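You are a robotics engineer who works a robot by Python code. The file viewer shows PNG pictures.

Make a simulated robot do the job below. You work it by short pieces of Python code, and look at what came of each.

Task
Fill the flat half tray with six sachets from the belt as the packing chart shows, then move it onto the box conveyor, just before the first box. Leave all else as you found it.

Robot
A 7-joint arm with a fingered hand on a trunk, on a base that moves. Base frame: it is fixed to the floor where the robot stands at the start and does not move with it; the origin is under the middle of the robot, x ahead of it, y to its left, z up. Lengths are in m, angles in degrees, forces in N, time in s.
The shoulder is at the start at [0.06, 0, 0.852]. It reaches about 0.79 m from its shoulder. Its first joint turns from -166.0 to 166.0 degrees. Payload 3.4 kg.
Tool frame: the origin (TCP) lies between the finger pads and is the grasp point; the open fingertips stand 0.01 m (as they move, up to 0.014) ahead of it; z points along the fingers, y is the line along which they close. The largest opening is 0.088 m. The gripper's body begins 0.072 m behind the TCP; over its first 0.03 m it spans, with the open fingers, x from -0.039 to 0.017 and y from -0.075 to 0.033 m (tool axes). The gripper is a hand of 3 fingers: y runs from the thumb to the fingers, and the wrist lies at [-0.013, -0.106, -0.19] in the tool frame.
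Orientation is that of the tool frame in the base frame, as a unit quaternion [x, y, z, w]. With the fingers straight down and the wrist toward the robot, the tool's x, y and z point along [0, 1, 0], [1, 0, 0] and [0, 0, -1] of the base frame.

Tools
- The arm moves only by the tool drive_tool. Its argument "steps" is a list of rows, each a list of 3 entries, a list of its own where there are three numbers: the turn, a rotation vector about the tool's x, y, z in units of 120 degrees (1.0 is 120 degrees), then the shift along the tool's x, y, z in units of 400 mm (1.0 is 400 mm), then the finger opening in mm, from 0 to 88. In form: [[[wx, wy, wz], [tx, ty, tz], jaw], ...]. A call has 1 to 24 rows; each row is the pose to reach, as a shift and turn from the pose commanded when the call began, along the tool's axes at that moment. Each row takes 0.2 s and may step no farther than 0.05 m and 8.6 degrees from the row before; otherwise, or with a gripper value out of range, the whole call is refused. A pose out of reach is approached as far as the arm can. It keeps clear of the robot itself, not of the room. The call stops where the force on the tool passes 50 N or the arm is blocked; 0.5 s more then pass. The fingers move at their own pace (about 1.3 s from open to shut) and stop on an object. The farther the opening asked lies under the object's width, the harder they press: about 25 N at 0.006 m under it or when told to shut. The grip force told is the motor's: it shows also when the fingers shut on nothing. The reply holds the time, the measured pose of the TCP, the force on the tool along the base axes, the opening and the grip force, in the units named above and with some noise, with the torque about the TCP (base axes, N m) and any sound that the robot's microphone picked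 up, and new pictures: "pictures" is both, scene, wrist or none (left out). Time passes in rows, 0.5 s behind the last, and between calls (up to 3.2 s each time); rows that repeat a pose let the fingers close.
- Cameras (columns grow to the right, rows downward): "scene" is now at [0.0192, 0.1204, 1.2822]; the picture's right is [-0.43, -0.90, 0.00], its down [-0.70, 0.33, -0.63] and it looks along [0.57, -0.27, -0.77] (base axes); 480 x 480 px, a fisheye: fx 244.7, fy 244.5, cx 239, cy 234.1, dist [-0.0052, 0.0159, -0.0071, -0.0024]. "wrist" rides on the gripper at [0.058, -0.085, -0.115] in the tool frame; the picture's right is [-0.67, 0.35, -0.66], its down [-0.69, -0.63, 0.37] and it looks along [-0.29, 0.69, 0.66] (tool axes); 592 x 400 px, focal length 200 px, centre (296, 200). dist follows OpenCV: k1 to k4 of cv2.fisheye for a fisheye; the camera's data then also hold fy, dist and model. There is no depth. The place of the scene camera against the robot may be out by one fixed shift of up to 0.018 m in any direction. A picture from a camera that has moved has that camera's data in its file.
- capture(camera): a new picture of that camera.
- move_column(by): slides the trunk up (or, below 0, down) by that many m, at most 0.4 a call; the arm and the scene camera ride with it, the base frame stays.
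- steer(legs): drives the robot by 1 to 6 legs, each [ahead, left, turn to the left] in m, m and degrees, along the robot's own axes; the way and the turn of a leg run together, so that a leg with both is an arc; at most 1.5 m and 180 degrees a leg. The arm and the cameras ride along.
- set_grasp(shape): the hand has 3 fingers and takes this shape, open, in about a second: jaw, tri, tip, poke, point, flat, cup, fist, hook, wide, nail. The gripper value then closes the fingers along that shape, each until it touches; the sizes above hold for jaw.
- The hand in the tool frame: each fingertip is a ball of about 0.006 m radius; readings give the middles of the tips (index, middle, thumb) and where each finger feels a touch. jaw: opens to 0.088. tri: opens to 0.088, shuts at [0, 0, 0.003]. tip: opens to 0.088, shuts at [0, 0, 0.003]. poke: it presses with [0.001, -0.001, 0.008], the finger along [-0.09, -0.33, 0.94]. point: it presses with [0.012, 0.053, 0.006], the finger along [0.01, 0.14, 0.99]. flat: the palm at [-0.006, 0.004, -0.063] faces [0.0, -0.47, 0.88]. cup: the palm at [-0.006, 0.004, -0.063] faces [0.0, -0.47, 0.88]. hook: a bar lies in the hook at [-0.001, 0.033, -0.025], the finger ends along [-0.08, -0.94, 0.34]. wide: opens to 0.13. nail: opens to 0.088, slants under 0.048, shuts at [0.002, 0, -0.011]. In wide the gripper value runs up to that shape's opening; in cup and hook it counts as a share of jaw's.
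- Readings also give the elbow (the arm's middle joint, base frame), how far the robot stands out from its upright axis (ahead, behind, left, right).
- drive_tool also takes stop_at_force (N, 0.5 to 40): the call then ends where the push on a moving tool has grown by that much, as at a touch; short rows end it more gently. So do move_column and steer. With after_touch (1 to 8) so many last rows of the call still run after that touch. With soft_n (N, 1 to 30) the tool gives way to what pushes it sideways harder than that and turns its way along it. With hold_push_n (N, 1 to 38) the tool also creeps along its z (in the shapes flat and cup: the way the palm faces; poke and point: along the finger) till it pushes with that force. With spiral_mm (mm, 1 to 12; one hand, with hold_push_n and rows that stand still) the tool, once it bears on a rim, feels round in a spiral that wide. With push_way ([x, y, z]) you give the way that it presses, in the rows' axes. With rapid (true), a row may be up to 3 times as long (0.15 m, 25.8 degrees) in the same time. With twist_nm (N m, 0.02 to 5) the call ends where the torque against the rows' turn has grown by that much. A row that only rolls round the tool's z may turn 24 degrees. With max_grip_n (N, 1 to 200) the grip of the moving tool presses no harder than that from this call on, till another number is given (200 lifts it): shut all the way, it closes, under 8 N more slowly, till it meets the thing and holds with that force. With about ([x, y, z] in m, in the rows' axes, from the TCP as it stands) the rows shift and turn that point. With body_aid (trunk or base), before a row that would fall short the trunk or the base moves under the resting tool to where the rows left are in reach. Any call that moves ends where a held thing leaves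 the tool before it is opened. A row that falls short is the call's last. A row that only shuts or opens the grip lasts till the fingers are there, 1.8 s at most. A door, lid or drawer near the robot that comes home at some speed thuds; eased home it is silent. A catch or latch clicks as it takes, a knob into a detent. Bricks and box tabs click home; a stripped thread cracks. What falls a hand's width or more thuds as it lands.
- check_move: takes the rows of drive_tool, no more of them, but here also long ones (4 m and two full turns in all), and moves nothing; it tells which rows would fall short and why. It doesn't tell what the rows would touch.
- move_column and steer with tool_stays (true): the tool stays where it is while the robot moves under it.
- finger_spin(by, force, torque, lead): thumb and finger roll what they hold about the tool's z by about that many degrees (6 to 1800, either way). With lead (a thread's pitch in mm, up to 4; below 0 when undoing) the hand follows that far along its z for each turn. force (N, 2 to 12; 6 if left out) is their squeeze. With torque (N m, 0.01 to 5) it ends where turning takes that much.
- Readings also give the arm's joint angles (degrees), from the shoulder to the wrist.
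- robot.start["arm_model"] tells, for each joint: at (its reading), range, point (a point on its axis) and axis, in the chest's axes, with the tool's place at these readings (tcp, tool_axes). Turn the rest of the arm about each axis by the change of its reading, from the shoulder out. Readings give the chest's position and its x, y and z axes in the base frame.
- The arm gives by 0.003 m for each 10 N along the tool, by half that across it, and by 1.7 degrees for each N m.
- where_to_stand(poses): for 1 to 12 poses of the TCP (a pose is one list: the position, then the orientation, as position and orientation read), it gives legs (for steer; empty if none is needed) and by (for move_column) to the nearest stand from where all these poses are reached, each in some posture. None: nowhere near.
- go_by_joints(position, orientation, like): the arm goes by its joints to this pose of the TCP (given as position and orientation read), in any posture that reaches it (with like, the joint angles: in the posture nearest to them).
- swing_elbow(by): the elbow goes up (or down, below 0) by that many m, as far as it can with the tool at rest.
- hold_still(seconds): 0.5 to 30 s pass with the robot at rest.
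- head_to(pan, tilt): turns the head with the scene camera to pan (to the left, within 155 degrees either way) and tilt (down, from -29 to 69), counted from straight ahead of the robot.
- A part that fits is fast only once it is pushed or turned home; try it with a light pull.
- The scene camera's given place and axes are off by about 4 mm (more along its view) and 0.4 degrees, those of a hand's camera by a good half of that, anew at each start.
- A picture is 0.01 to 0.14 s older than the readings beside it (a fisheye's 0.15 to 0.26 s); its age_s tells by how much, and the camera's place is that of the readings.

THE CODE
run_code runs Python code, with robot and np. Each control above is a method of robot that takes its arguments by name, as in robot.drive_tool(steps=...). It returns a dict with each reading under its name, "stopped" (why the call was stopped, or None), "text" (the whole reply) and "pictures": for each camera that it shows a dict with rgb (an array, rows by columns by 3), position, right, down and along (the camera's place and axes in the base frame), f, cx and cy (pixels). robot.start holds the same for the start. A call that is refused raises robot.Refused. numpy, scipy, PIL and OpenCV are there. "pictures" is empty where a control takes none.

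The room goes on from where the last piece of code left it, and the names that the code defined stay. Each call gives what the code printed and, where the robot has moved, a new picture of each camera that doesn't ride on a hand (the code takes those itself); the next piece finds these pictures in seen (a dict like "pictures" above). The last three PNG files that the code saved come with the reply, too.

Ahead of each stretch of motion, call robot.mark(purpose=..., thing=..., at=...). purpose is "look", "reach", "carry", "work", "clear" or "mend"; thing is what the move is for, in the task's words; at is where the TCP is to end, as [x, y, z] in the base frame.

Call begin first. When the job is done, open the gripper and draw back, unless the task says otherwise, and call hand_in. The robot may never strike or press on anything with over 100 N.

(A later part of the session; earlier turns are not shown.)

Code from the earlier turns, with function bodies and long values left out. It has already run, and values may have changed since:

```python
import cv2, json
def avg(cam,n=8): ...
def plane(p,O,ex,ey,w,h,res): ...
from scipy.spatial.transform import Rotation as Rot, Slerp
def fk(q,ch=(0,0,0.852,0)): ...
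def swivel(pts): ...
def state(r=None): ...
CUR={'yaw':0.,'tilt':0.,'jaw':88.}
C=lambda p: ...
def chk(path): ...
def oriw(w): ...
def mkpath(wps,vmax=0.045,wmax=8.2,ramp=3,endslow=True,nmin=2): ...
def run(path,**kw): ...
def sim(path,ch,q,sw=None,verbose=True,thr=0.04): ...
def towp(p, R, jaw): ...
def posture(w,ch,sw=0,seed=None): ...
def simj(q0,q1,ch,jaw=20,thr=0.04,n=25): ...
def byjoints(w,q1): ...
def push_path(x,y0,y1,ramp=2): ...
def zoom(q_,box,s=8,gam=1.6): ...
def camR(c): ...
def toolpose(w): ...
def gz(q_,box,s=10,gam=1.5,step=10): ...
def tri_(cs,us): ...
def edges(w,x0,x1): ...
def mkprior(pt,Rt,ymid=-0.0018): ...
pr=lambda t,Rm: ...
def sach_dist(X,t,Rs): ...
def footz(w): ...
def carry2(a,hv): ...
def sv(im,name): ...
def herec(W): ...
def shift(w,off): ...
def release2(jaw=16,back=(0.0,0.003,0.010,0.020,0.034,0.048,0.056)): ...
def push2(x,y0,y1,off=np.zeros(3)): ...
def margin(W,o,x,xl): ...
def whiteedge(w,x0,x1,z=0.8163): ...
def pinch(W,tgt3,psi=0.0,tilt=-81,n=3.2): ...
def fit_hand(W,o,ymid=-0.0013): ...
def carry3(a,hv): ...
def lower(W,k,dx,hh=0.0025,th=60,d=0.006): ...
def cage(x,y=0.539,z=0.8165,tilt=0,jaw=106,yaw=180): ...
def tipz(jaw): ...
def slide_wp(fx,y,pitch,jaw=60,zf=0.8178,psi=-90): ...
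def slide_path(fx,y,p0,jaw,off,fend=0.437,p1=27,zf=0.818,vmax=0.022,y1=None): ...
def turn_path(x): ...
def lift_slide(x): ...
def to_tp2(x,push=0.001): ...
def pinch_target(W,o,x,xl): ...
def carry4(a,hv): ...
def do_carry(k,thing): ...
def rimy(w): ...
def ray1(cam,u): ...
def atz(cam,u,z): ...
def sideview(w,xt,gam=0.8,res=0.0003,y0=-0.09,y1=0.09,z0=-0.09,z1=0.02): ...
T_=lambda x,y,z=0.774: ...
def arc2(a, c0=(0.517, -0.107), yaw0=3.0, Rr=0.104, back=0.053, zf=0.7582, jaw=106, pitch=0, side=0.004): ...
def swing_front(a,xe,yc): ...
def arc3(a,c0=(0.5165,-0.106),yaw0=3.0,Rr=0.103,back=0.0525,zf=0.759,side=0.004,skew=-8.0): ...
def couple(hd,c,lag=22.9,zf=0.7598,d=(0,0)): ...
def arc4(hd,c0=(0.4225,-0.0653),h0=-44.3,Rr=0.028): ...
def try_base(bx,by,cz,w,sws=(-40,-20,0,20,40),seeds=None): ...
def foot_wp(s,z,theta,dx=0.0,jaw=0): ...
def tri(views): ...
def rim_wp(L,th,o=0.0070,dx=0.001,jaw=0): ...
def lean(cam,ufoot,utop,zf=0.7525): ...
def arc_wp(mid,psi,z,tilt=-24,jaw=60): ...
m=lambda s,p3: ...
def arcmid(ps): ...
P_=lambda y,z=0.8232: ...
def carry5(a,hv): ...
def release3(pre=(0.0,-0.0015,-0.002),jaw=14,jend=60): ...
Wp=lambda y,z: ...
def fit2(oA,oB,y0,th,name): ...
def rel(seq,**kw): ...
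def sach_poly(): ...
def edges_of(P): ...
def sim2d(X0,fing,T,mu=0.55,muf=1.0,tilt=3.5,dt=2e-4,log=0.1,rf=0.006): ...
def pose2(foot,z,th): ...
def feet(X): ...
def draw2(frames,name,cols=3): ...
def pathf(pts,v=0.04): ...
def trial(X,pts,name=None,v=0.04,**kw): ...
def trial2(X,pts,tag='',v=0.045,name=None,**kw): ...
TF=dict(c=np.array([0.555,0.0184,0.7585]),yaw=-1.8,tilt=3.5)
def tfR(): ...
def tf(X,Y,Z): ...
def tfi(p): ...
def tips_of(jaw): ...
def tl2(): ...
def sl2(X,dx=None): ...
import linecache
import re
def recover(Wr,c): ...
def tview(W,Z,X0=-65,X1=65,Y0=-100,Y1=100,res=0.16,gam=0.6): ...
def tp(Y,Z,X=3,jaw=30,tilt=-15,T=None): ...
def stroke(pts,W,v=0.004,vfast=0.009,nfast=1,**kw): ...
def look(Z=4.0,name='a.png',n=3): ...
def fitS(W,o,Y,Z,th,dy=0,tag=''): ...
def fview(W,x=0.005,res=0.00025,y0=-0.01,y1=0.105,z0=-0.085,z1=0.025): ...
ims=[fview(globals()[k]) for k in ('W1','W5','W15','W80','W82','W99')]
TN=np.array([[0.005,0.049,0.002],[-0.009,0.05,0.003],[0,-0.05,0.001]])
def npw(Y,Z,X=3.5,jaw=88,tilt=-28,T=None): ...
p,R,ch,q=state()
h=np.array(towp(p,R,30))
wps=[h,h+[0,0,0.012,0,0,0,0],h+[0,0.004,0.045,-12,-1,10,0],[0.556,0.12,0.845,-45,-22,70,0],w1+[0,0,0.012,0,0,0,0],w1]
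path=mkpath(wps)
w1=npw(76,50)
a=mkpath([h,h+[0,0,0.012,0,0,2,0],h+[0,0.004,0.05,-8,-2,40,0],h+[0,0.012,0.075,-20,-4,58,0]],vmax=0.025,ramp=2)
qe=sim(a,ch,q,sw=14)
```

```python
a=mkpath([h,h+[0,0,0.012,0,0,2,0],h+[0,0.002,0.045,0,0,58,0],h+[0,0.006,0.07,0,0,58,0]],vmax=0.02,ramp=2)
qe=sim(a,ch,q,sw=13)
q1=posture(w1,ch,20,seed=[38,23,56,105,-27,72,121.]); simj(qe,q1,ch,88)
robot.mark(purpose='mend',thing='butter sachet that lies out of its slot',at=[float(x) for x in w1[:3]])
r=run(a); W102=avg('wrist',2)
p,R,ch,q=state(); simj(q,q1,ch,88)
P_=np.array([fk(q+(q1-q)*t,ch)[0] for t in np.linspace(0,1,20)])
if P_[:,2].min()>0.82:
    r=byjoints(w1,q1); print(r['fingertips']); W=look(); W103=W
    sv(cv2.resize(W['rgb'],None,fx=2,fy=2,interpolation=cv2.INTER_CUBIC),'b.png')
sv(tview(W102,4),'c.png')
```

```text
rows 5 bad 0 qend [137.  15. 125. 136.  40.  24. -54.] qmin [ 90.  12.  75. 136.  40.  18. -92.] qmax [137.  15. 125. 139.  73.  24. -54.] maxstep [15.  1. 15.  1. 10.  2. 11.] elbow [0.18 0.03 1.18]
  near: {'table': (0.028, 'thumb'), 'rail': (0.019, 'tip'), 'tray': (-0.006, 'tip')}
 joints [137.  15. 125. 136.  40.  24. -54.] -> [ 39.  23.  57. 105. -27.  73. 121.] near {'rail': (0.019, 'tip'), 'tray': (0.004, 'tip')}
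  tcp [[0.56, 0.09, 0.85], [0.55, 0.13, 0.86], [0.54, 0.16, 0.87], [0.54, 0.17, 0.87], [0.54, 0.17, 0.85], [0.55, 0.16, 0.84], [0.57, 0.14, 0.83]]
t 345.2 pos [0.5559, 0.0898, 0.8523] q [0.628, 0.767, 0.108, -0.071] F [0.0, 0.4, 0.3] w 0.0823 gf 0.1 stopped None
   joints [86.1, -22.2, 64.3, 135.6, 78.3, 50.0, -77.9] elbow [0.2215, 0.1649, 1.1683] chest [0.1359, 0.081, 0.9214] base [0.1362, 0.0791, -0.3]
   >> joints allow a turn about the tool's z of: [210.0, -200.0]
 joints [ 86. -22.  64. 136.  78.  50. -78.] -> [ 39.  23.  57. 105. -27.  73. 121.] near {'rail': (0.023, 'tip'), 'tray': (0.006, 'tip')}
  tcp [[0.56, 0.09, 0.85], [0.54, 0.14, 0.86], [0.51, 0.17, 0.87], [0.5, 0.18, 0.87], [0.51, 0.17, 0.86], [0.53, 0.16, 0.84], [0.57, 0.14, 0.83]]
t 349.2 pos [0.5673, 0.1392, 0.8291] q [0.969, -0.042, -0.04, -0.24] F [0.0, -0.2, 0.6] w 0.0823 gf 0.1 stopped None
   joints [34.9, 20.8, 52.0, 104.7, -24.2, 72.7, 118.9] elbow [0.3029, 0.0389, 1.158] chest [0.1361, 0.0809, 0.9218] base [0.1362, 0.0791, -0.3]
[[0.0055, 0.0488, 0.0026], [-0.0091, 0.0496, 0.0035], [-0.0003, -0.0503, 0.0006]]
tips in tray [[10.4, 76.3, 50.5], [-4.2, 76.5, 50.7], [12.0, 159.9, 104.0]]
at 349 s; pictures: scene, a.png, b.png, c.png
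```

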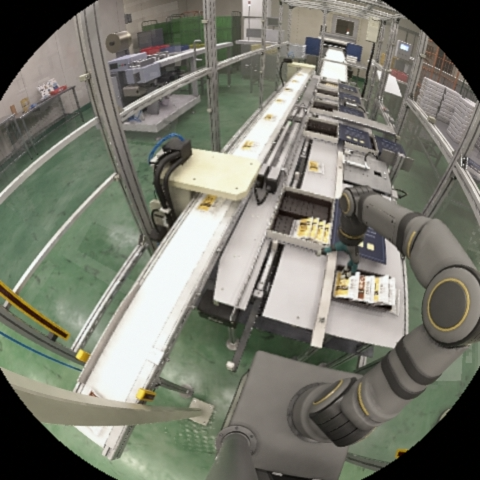

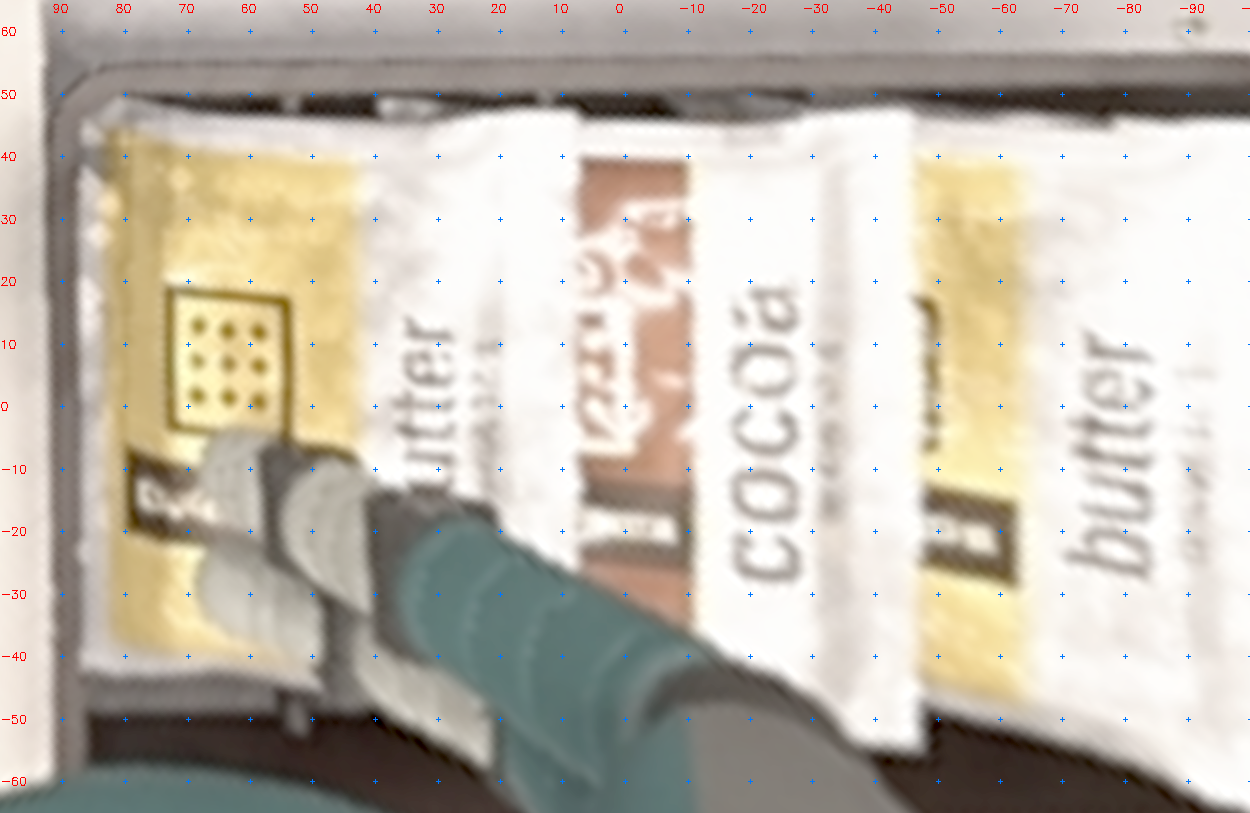

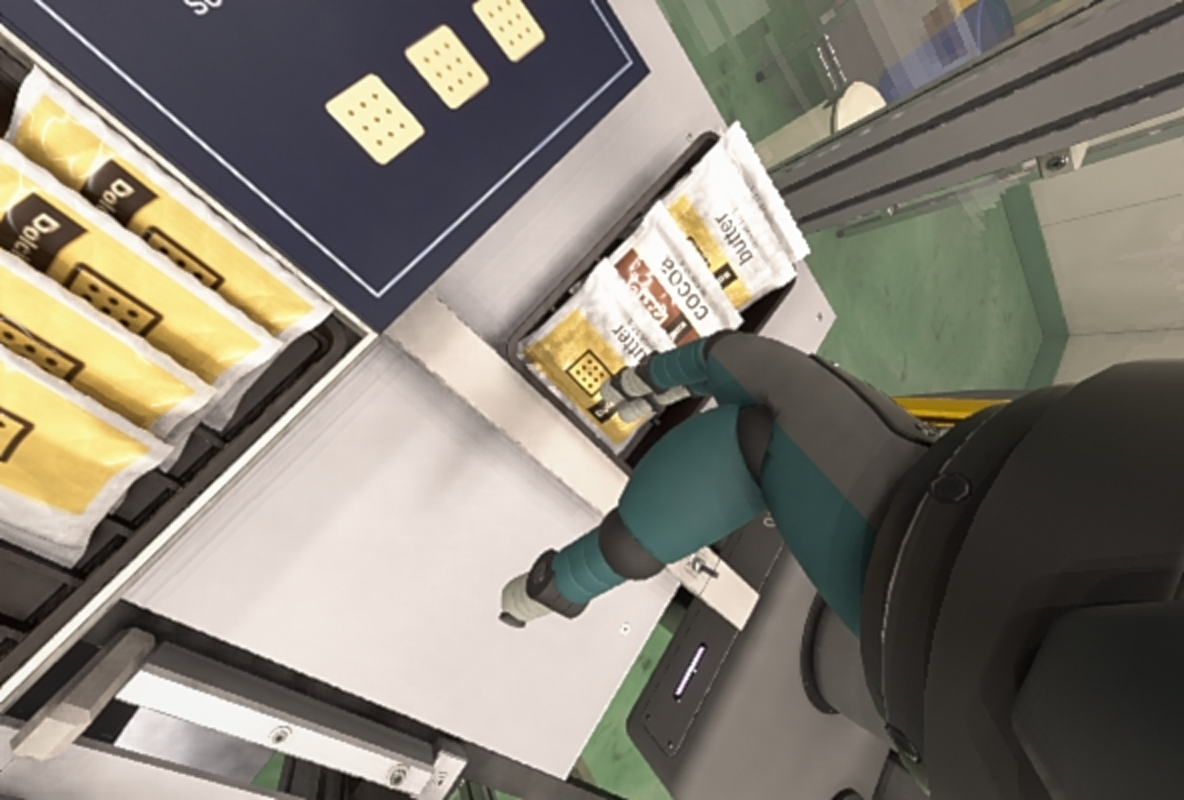

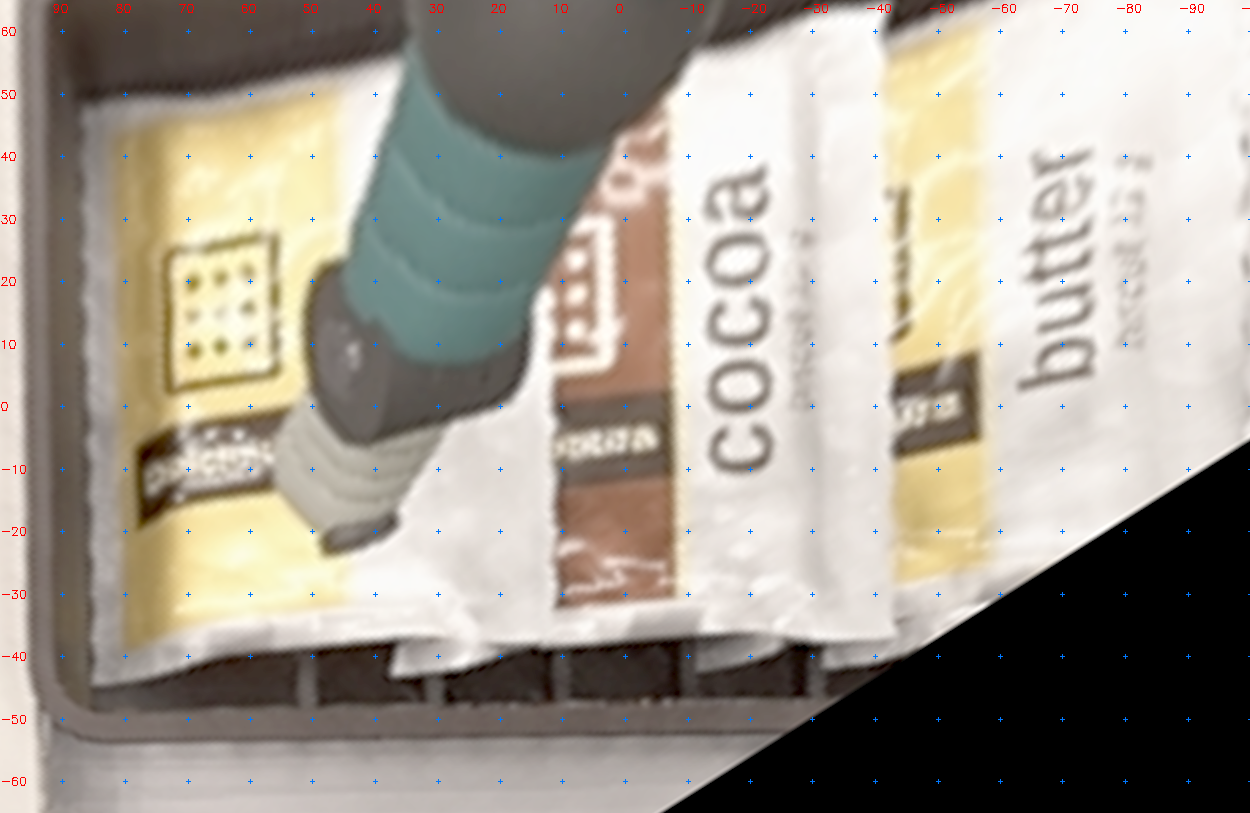

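```python
def sheet(keys,box,s=3,cols=3,gam=0.9):
    ims=[]
    for k in keys:
        im=zoom(globals()[k],box,s,gam).copy(); cv2.putText(im,k,(4,18),0,0.7,(255,0,0),2); ims.append(im)
    while len(ims)%cols: ims.append(np.zeros_like(ims[0]))
    return np.vstack([np.hstack(ims[i:i+cols]) for i in range(0,len(ims),cols)])
sv(sheet(['W86','W87','W88','W89','W90','W95'],(170,130,400,340),2.4,3),'a.png')
sv(sheet(['W56','W57','W58','W59','W60','W76'],(170,130,400,340),2.4,3),'b.png')
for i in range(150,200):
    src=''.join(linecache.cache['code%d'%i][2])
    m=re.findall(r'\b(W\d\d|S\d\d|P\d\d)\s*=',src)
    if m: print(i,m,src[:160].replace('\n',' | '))
```

```text
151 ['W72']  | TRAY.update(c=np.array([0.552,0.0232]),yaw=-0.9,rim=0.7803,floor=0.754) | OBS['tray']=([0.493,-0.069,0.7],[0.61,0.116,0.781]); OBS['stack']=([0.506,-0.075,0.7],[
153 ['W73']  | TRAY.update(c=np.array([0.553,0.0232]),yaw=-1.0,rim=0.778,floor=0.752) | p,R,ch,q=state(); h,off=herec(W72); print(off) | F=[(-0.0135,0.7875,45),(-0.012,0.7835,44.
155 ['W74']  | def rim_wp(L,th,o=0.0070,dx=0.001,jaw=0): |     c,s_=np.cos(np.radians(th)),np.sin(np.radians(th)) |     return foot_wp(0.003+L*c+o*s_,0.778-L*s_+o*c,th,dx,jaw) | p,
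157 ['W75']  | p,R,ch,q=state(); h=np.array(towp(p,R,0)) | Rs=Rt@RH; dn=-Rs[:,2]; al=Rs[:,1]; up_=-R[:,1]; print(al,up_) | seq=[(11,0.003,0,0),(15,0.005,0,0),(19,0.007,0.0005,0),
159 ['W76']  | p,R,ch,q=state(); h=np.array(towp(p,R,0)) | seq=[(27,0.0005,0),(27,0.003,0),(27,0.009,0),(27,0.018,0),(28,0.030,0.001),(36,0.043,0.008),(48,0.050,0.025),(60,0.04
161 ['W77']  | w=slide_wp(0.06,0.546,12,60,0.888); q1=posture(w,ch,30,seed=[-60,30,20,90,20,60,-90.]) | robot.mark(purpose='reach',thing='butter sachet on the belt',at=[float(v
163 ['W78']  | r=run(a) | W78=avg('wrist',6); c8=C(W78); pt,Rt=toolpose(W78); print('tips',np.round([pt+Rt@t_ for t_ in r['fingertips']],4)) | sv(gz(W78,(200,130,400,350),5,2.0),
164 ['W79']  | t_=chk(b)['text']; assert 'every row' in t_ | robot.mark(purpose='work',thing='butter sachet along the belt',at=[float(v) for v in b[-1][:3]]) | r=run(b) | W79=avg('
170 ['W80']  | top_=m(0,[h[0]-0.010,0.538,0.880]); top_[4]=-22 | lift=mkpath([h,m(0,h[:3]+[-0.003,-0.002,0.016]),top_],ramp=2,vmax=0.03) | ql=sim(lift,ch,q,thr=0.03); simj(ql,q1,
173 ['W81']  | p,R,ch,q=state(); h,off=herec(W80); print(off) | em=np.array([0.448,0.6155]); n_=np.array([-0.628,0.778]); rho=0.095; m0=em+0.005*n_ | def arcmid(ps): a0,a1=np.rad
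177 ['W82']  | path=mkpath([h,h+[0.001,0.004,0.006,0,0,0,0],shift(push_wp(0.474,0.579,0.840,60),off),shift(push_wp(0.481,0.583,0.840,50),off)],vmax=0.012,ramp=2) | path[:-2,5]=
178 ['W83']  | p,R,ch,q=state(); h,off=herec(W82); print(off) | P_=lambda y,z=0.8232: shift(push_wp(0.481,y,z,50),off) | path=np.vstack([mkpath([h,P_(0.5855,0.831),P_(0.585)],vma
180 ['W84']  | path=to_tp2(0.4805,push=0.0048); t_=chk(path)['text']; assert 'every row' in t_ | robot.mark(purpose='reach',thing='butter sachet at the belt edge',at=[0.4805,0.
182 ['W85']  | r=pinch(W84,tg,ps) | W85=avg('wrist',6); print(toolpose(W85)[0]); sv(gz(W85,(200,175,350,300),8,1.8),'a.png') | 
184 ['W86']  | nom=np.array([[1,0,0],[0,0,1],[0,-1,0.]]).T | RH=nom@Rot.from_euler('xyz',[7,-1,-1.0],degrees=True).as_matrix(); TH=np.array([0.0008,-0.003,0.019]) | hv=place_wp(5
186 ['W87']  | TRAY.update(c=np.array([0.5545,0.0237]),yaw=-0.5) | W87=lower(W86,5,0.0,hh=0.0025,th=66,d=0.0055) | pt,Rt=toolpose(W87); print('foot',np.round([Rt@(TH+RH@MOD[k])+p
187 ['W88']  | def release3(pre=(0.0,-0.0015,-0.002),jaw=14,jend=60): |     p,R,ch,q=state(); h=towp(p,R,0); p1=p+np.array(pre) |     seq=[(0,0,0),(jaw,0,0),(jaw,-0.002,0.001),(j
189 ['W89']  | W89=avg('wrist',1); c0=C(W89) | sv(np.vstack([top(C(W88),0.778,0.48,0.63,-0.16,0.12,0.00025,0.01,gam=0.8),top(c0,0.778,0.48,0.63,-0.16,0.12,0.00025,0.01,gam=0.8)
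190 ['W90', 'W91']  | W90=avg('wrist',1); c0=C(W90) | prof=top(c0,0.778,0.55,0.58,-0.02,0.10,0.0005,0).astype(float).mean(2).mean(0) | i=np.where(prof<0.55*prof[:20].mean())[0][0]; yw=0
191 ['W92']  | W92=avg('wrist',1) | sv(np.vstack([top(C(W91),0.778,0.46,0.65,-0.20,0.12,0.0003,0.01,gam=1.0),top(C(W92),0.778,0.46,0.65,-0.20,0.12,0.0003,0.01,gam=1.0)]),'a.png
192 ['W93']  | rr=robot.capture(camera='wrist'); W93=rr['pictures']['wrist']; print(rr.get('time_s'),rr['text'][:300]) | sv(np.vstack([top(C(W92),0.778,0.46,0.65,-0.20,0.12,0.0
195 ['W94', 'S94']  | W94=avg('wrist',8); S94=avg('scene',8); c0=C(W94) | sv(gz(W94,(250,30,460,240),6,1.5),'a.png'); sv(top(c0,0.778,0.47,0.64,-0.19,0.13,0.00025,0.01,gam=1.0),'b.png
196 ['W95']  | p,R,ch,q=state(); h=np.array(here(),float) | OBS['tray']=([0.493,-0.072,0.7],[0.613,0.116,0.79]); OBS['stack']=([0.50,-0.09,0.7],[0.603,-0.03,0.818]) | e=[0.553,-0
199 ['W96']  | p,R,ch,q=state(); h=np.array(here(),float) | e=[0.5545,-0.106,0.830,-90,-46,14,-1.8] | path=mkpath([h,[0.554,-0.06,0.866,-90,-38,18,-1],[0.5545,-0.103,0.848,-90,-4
at 349 s; pictures: a.png, b.png
```

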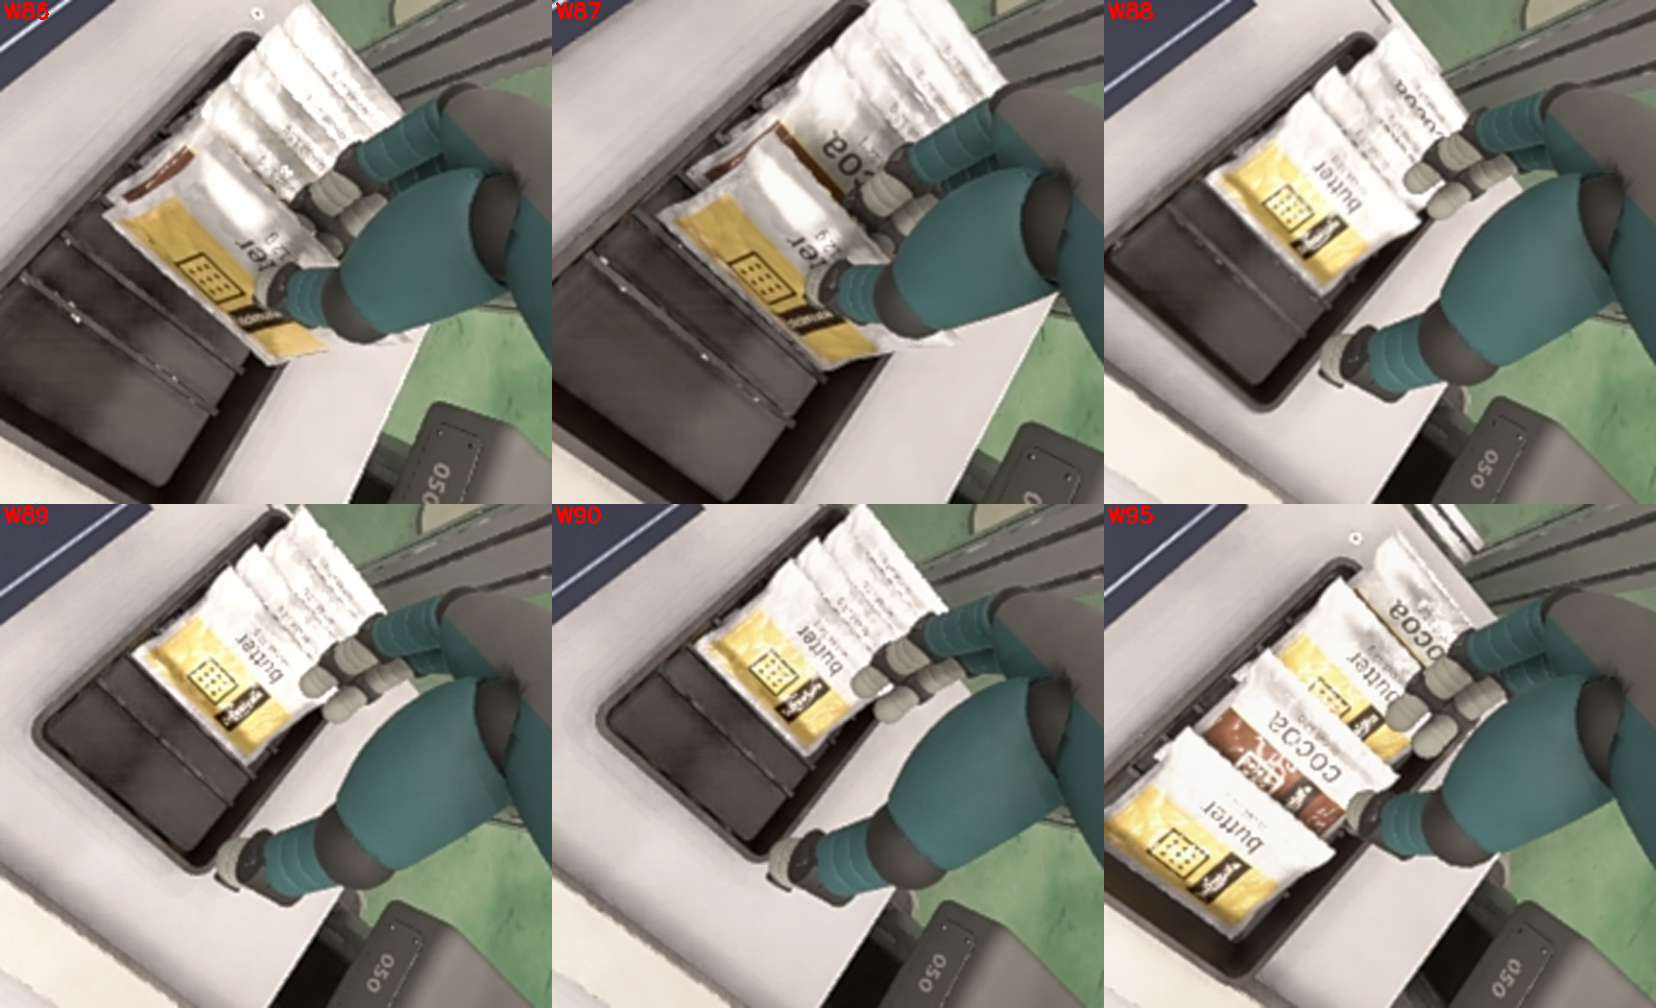

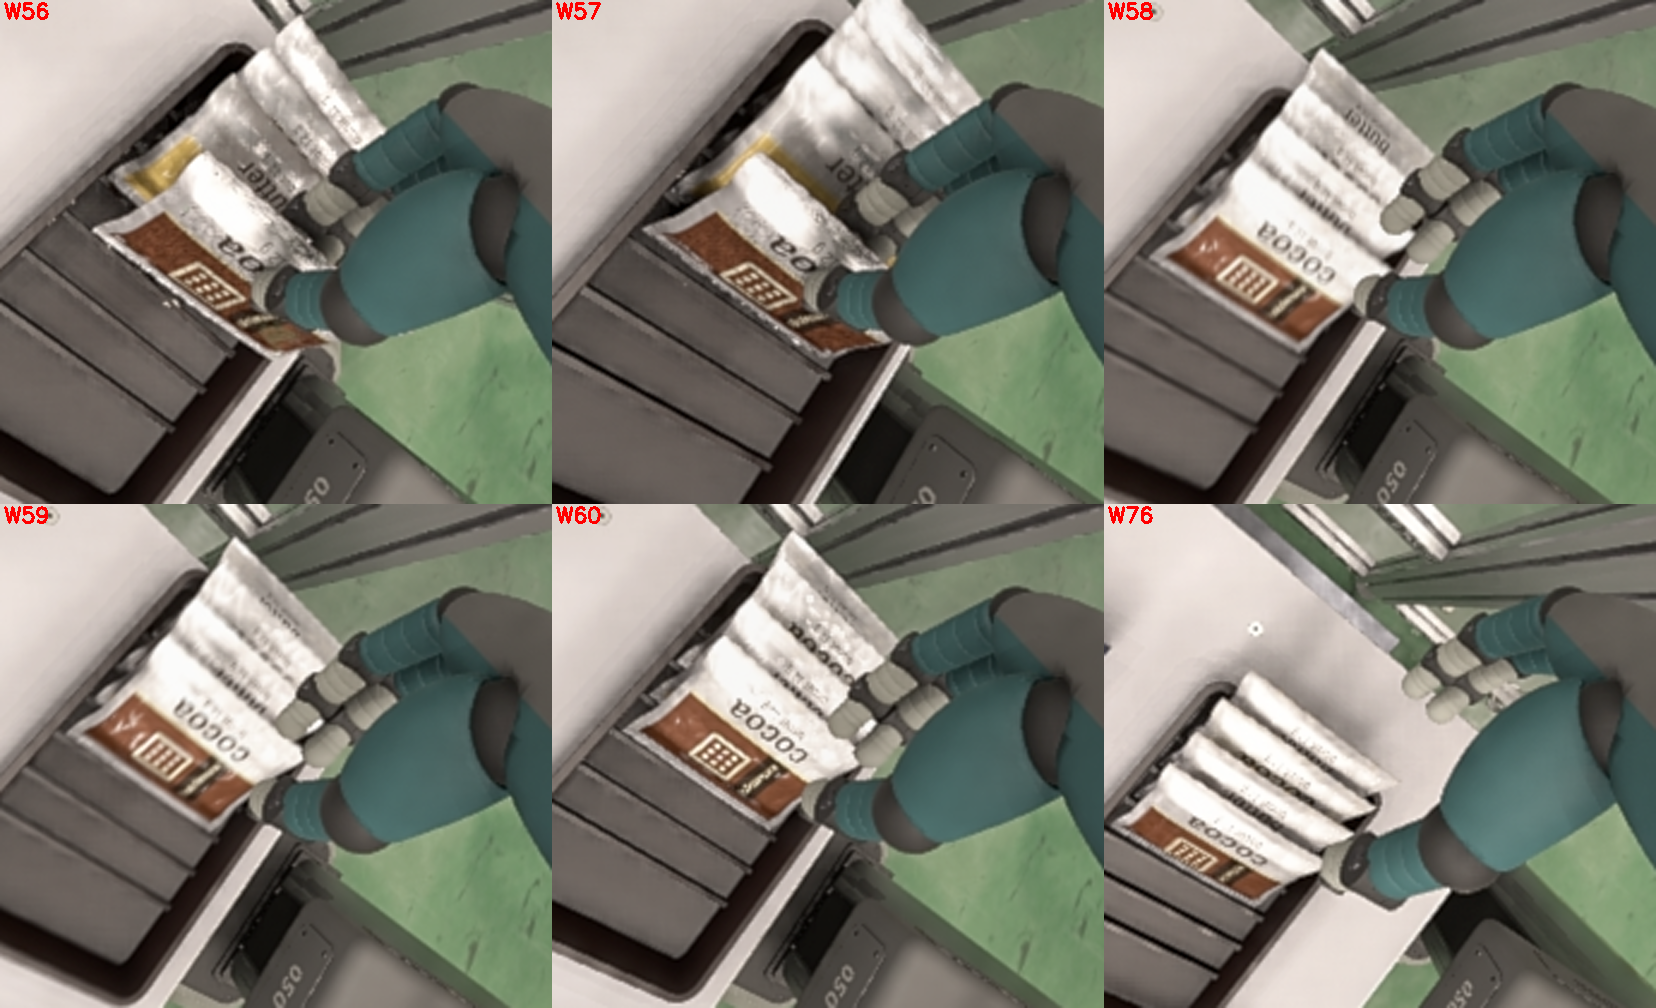

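```python
print('cam',tfi(C(W103)['position']).round(1))
sv(tview(W103,26,X0=-70,X1=70,Y0=-100,Y1=105),'a.png'); sv(gz(W103,(245,50,415,240),7,0.8),'b.png')
```

```text
cam [ 84.2 129.6 218. ]
at 349 s; pictures: a.png, b.png
```

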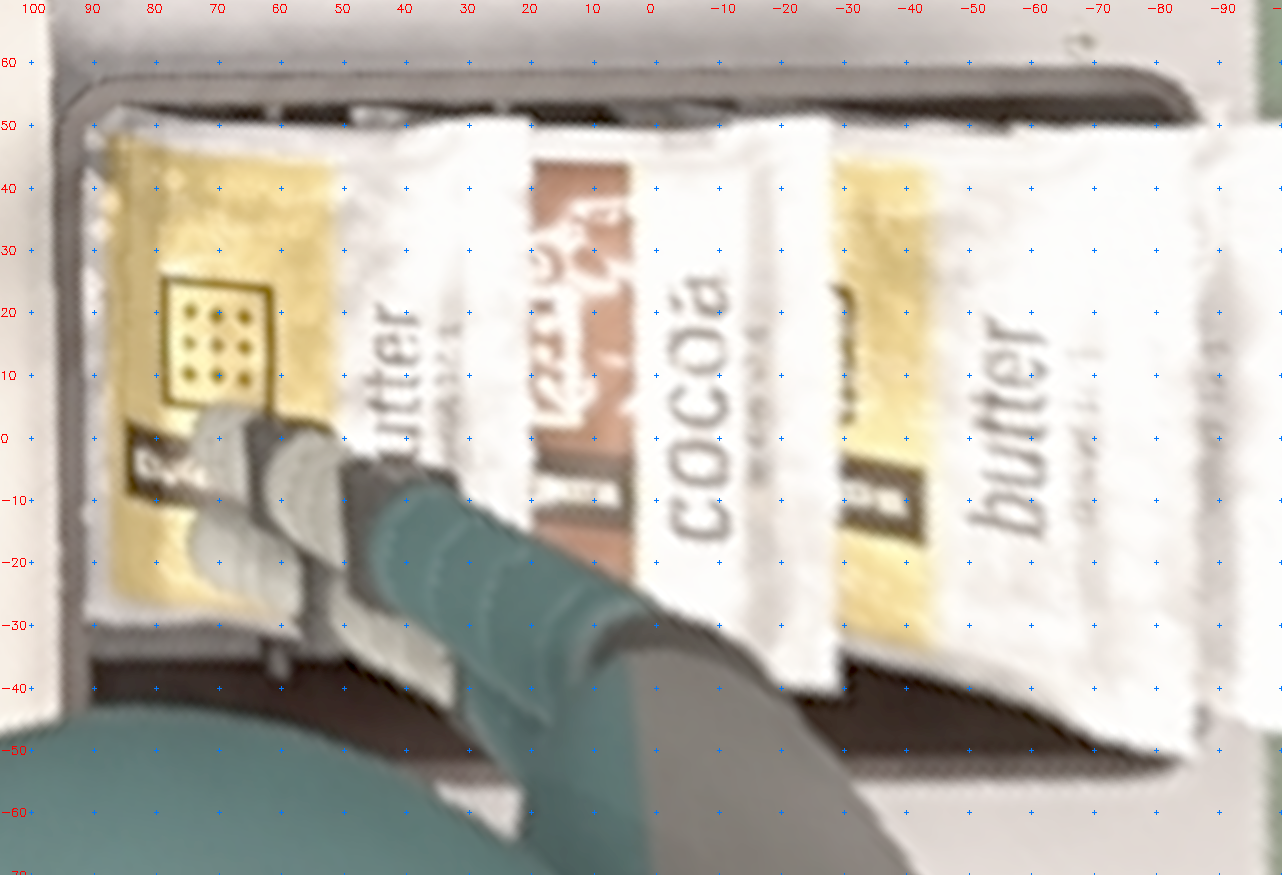

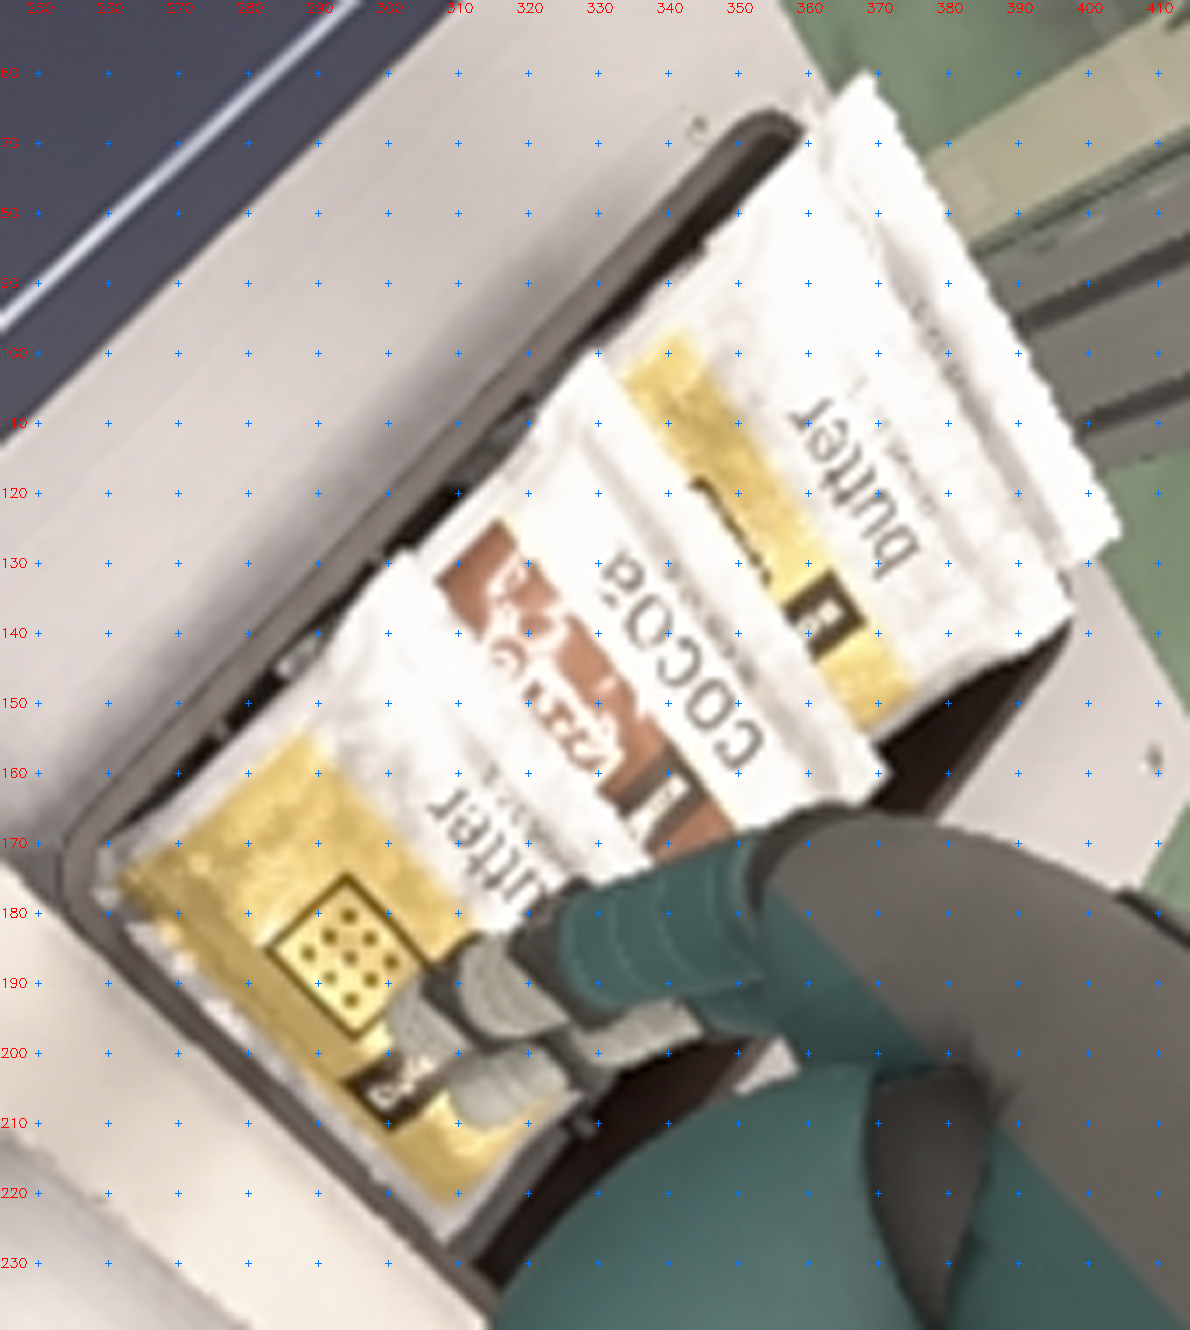

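```python
TF['c']=TF['c']+[0.0017,0.003,0]; TF['yaw']=-2.3
TN=np.array([[0.0055,0.0488,0.0026],[-0.0091,0.0496,0.0035],[-0.0003,-0.0503,0.0006]])
def stroke(pts,W,v=0.004,vfast=0.009,nfast=1,f=None,**kw):
    f=f or npw
    h,off=herec(W); p,R,ch,q=state(); h=np.array(towp(p,R,CUR['jaw']),float)
    wps=[h]+[shift(f(*pt_,**kw),off) for pt_ in pts]
    out=[]
    for i,(a,b) in enumerate(zip(wps[:-1],wps[1:])):
        n=max(1,int(np.ceil(np.linalg.norm(a[:3]-b[:3])/(vfast if i<nfast else v))))
        out+=[a+(b-a)*(k+1)/n for k in range(n)]
    return np.array(out)
path=stroke([(76.5,28),(78,20)],W103)
robot.mark(purpose='mend',thing='butter sachet that lies out of its slot',at=[float(x) for x in path[-1][:3]])
r=run(path); W=look(26,'b.png'); sv(tview(W,4),'a.png'); sv(gz(W,(240,110,380,250),8,0.8),'c.png')
```

```text
t 350.7 pos [0.5693, 0.1424, 0.7984] q [0.969, -0.039, -0.031, -0.244] F [-0.7, -0.1, 0.2] w 0.0823 gf 0.1 stopped None
   joints [32.8, 23.6, 49.9, 107.5, -27.0, 67.0, 121.6] elbow [0.3149, 0.0334, 1.1505] chest [0.1361, 0.0809, 0.9218] base [0.1362, 0.0791, -0.3]
   >> joints allow a turn about the tool's z of: [110.0, -310.0]
tips in tray [[10.2, 76.9, 19.9], [-4.5, 77.0, 19.9], [10.0, 160.3, 73.8]]
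at 351 s; pictures: scene, b.png, a.png, c.png
```

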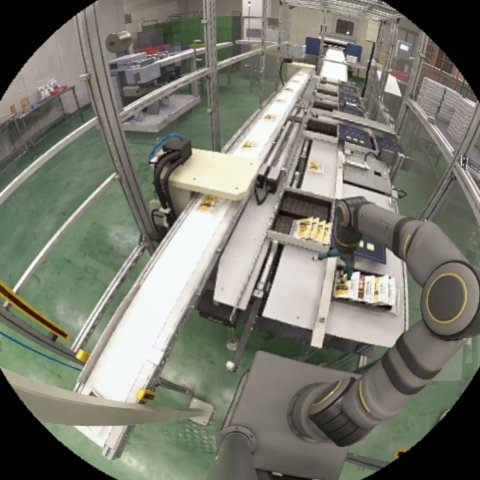

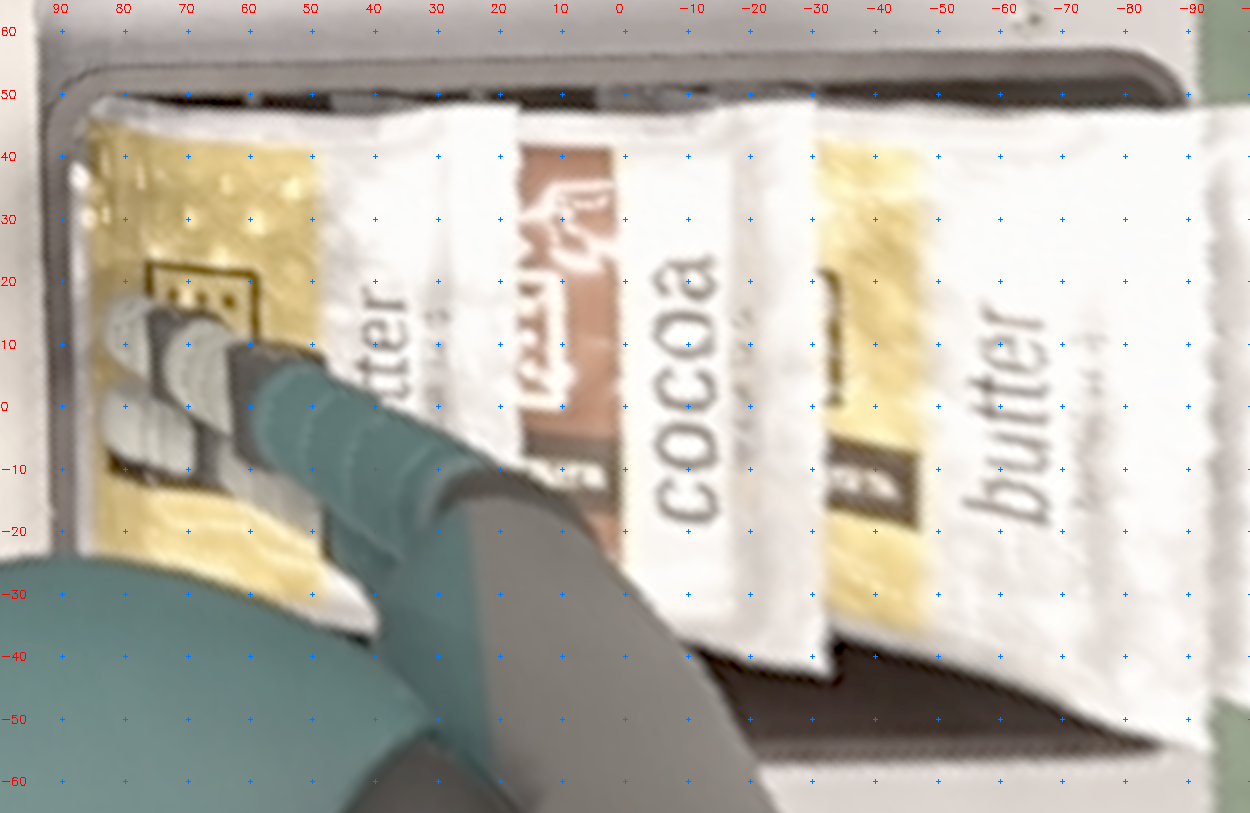

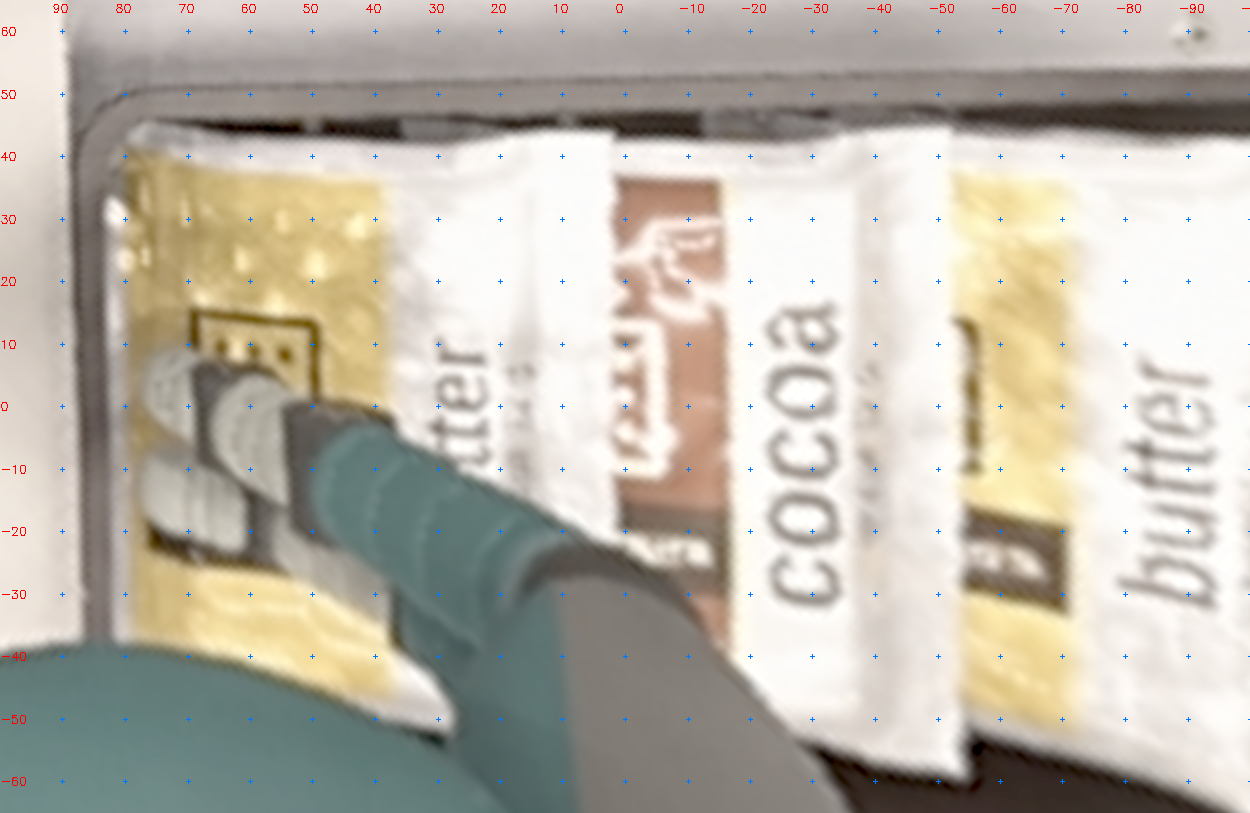

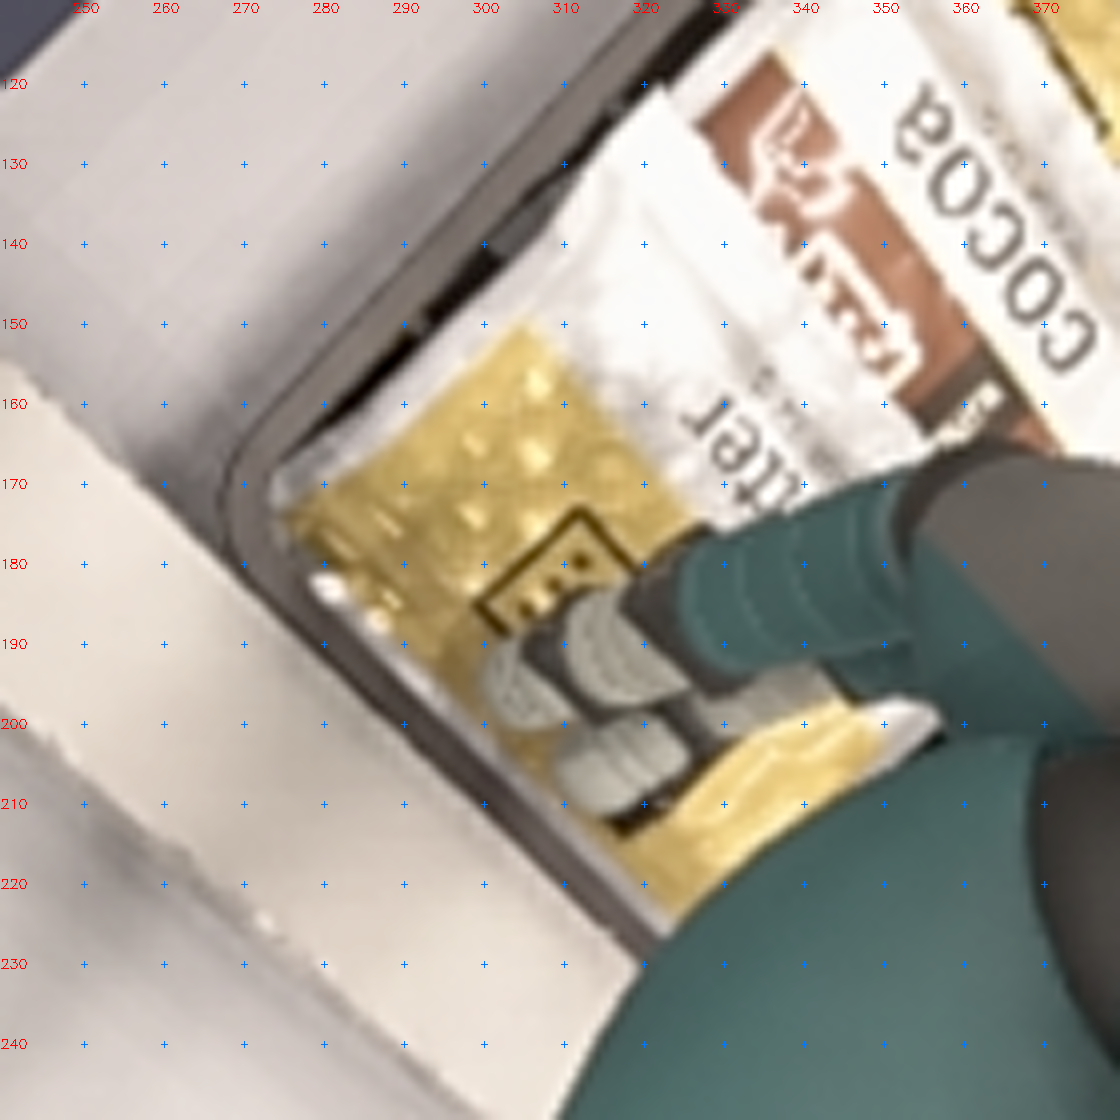

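```python
TF['yaw']=-1.3; TF['c']=TF['c']+[-0.0005,-0.0003,0]
path=stroke([(80,17.5),(80,13.2),(75,13),(66,14)],W,nfast=0)
robot.mark(purpose='mend',thing='butter sachet back toward its slot',at=[float(x) for x in path[-1][:3]])
r=run(path); W=look(4,'a.png',2); sv(gz(W,(240,110,380,250),8,0.8),'c.png')
```

```text
t 353.0 pos [0.5667, 0.1306, 0.7939] q [0.969, -0.029, -0.033, -0.244] F [0.5, 0.8, 1.4] w 0.0823 gf 0.1 stopped None
   joints [34.2, 23.0, 49.3, 109.0, -27.2, 65.3, 119.1] elbow [0.3118, 0.0332, 1.1519] chest [0.1361, 0.0809, 0.9218] base [0.1362, 0.0791, -0.3]
   >> joints allow a turn about the tool's z of: [110.0, -300.0]
tips in tray [[11.6, 67.8, 13.8], [-3.0, 67.7, 13.8], [10.9, 151.1, 67.8]]
at 353 s; pictures: scene, a.png, c.png
```

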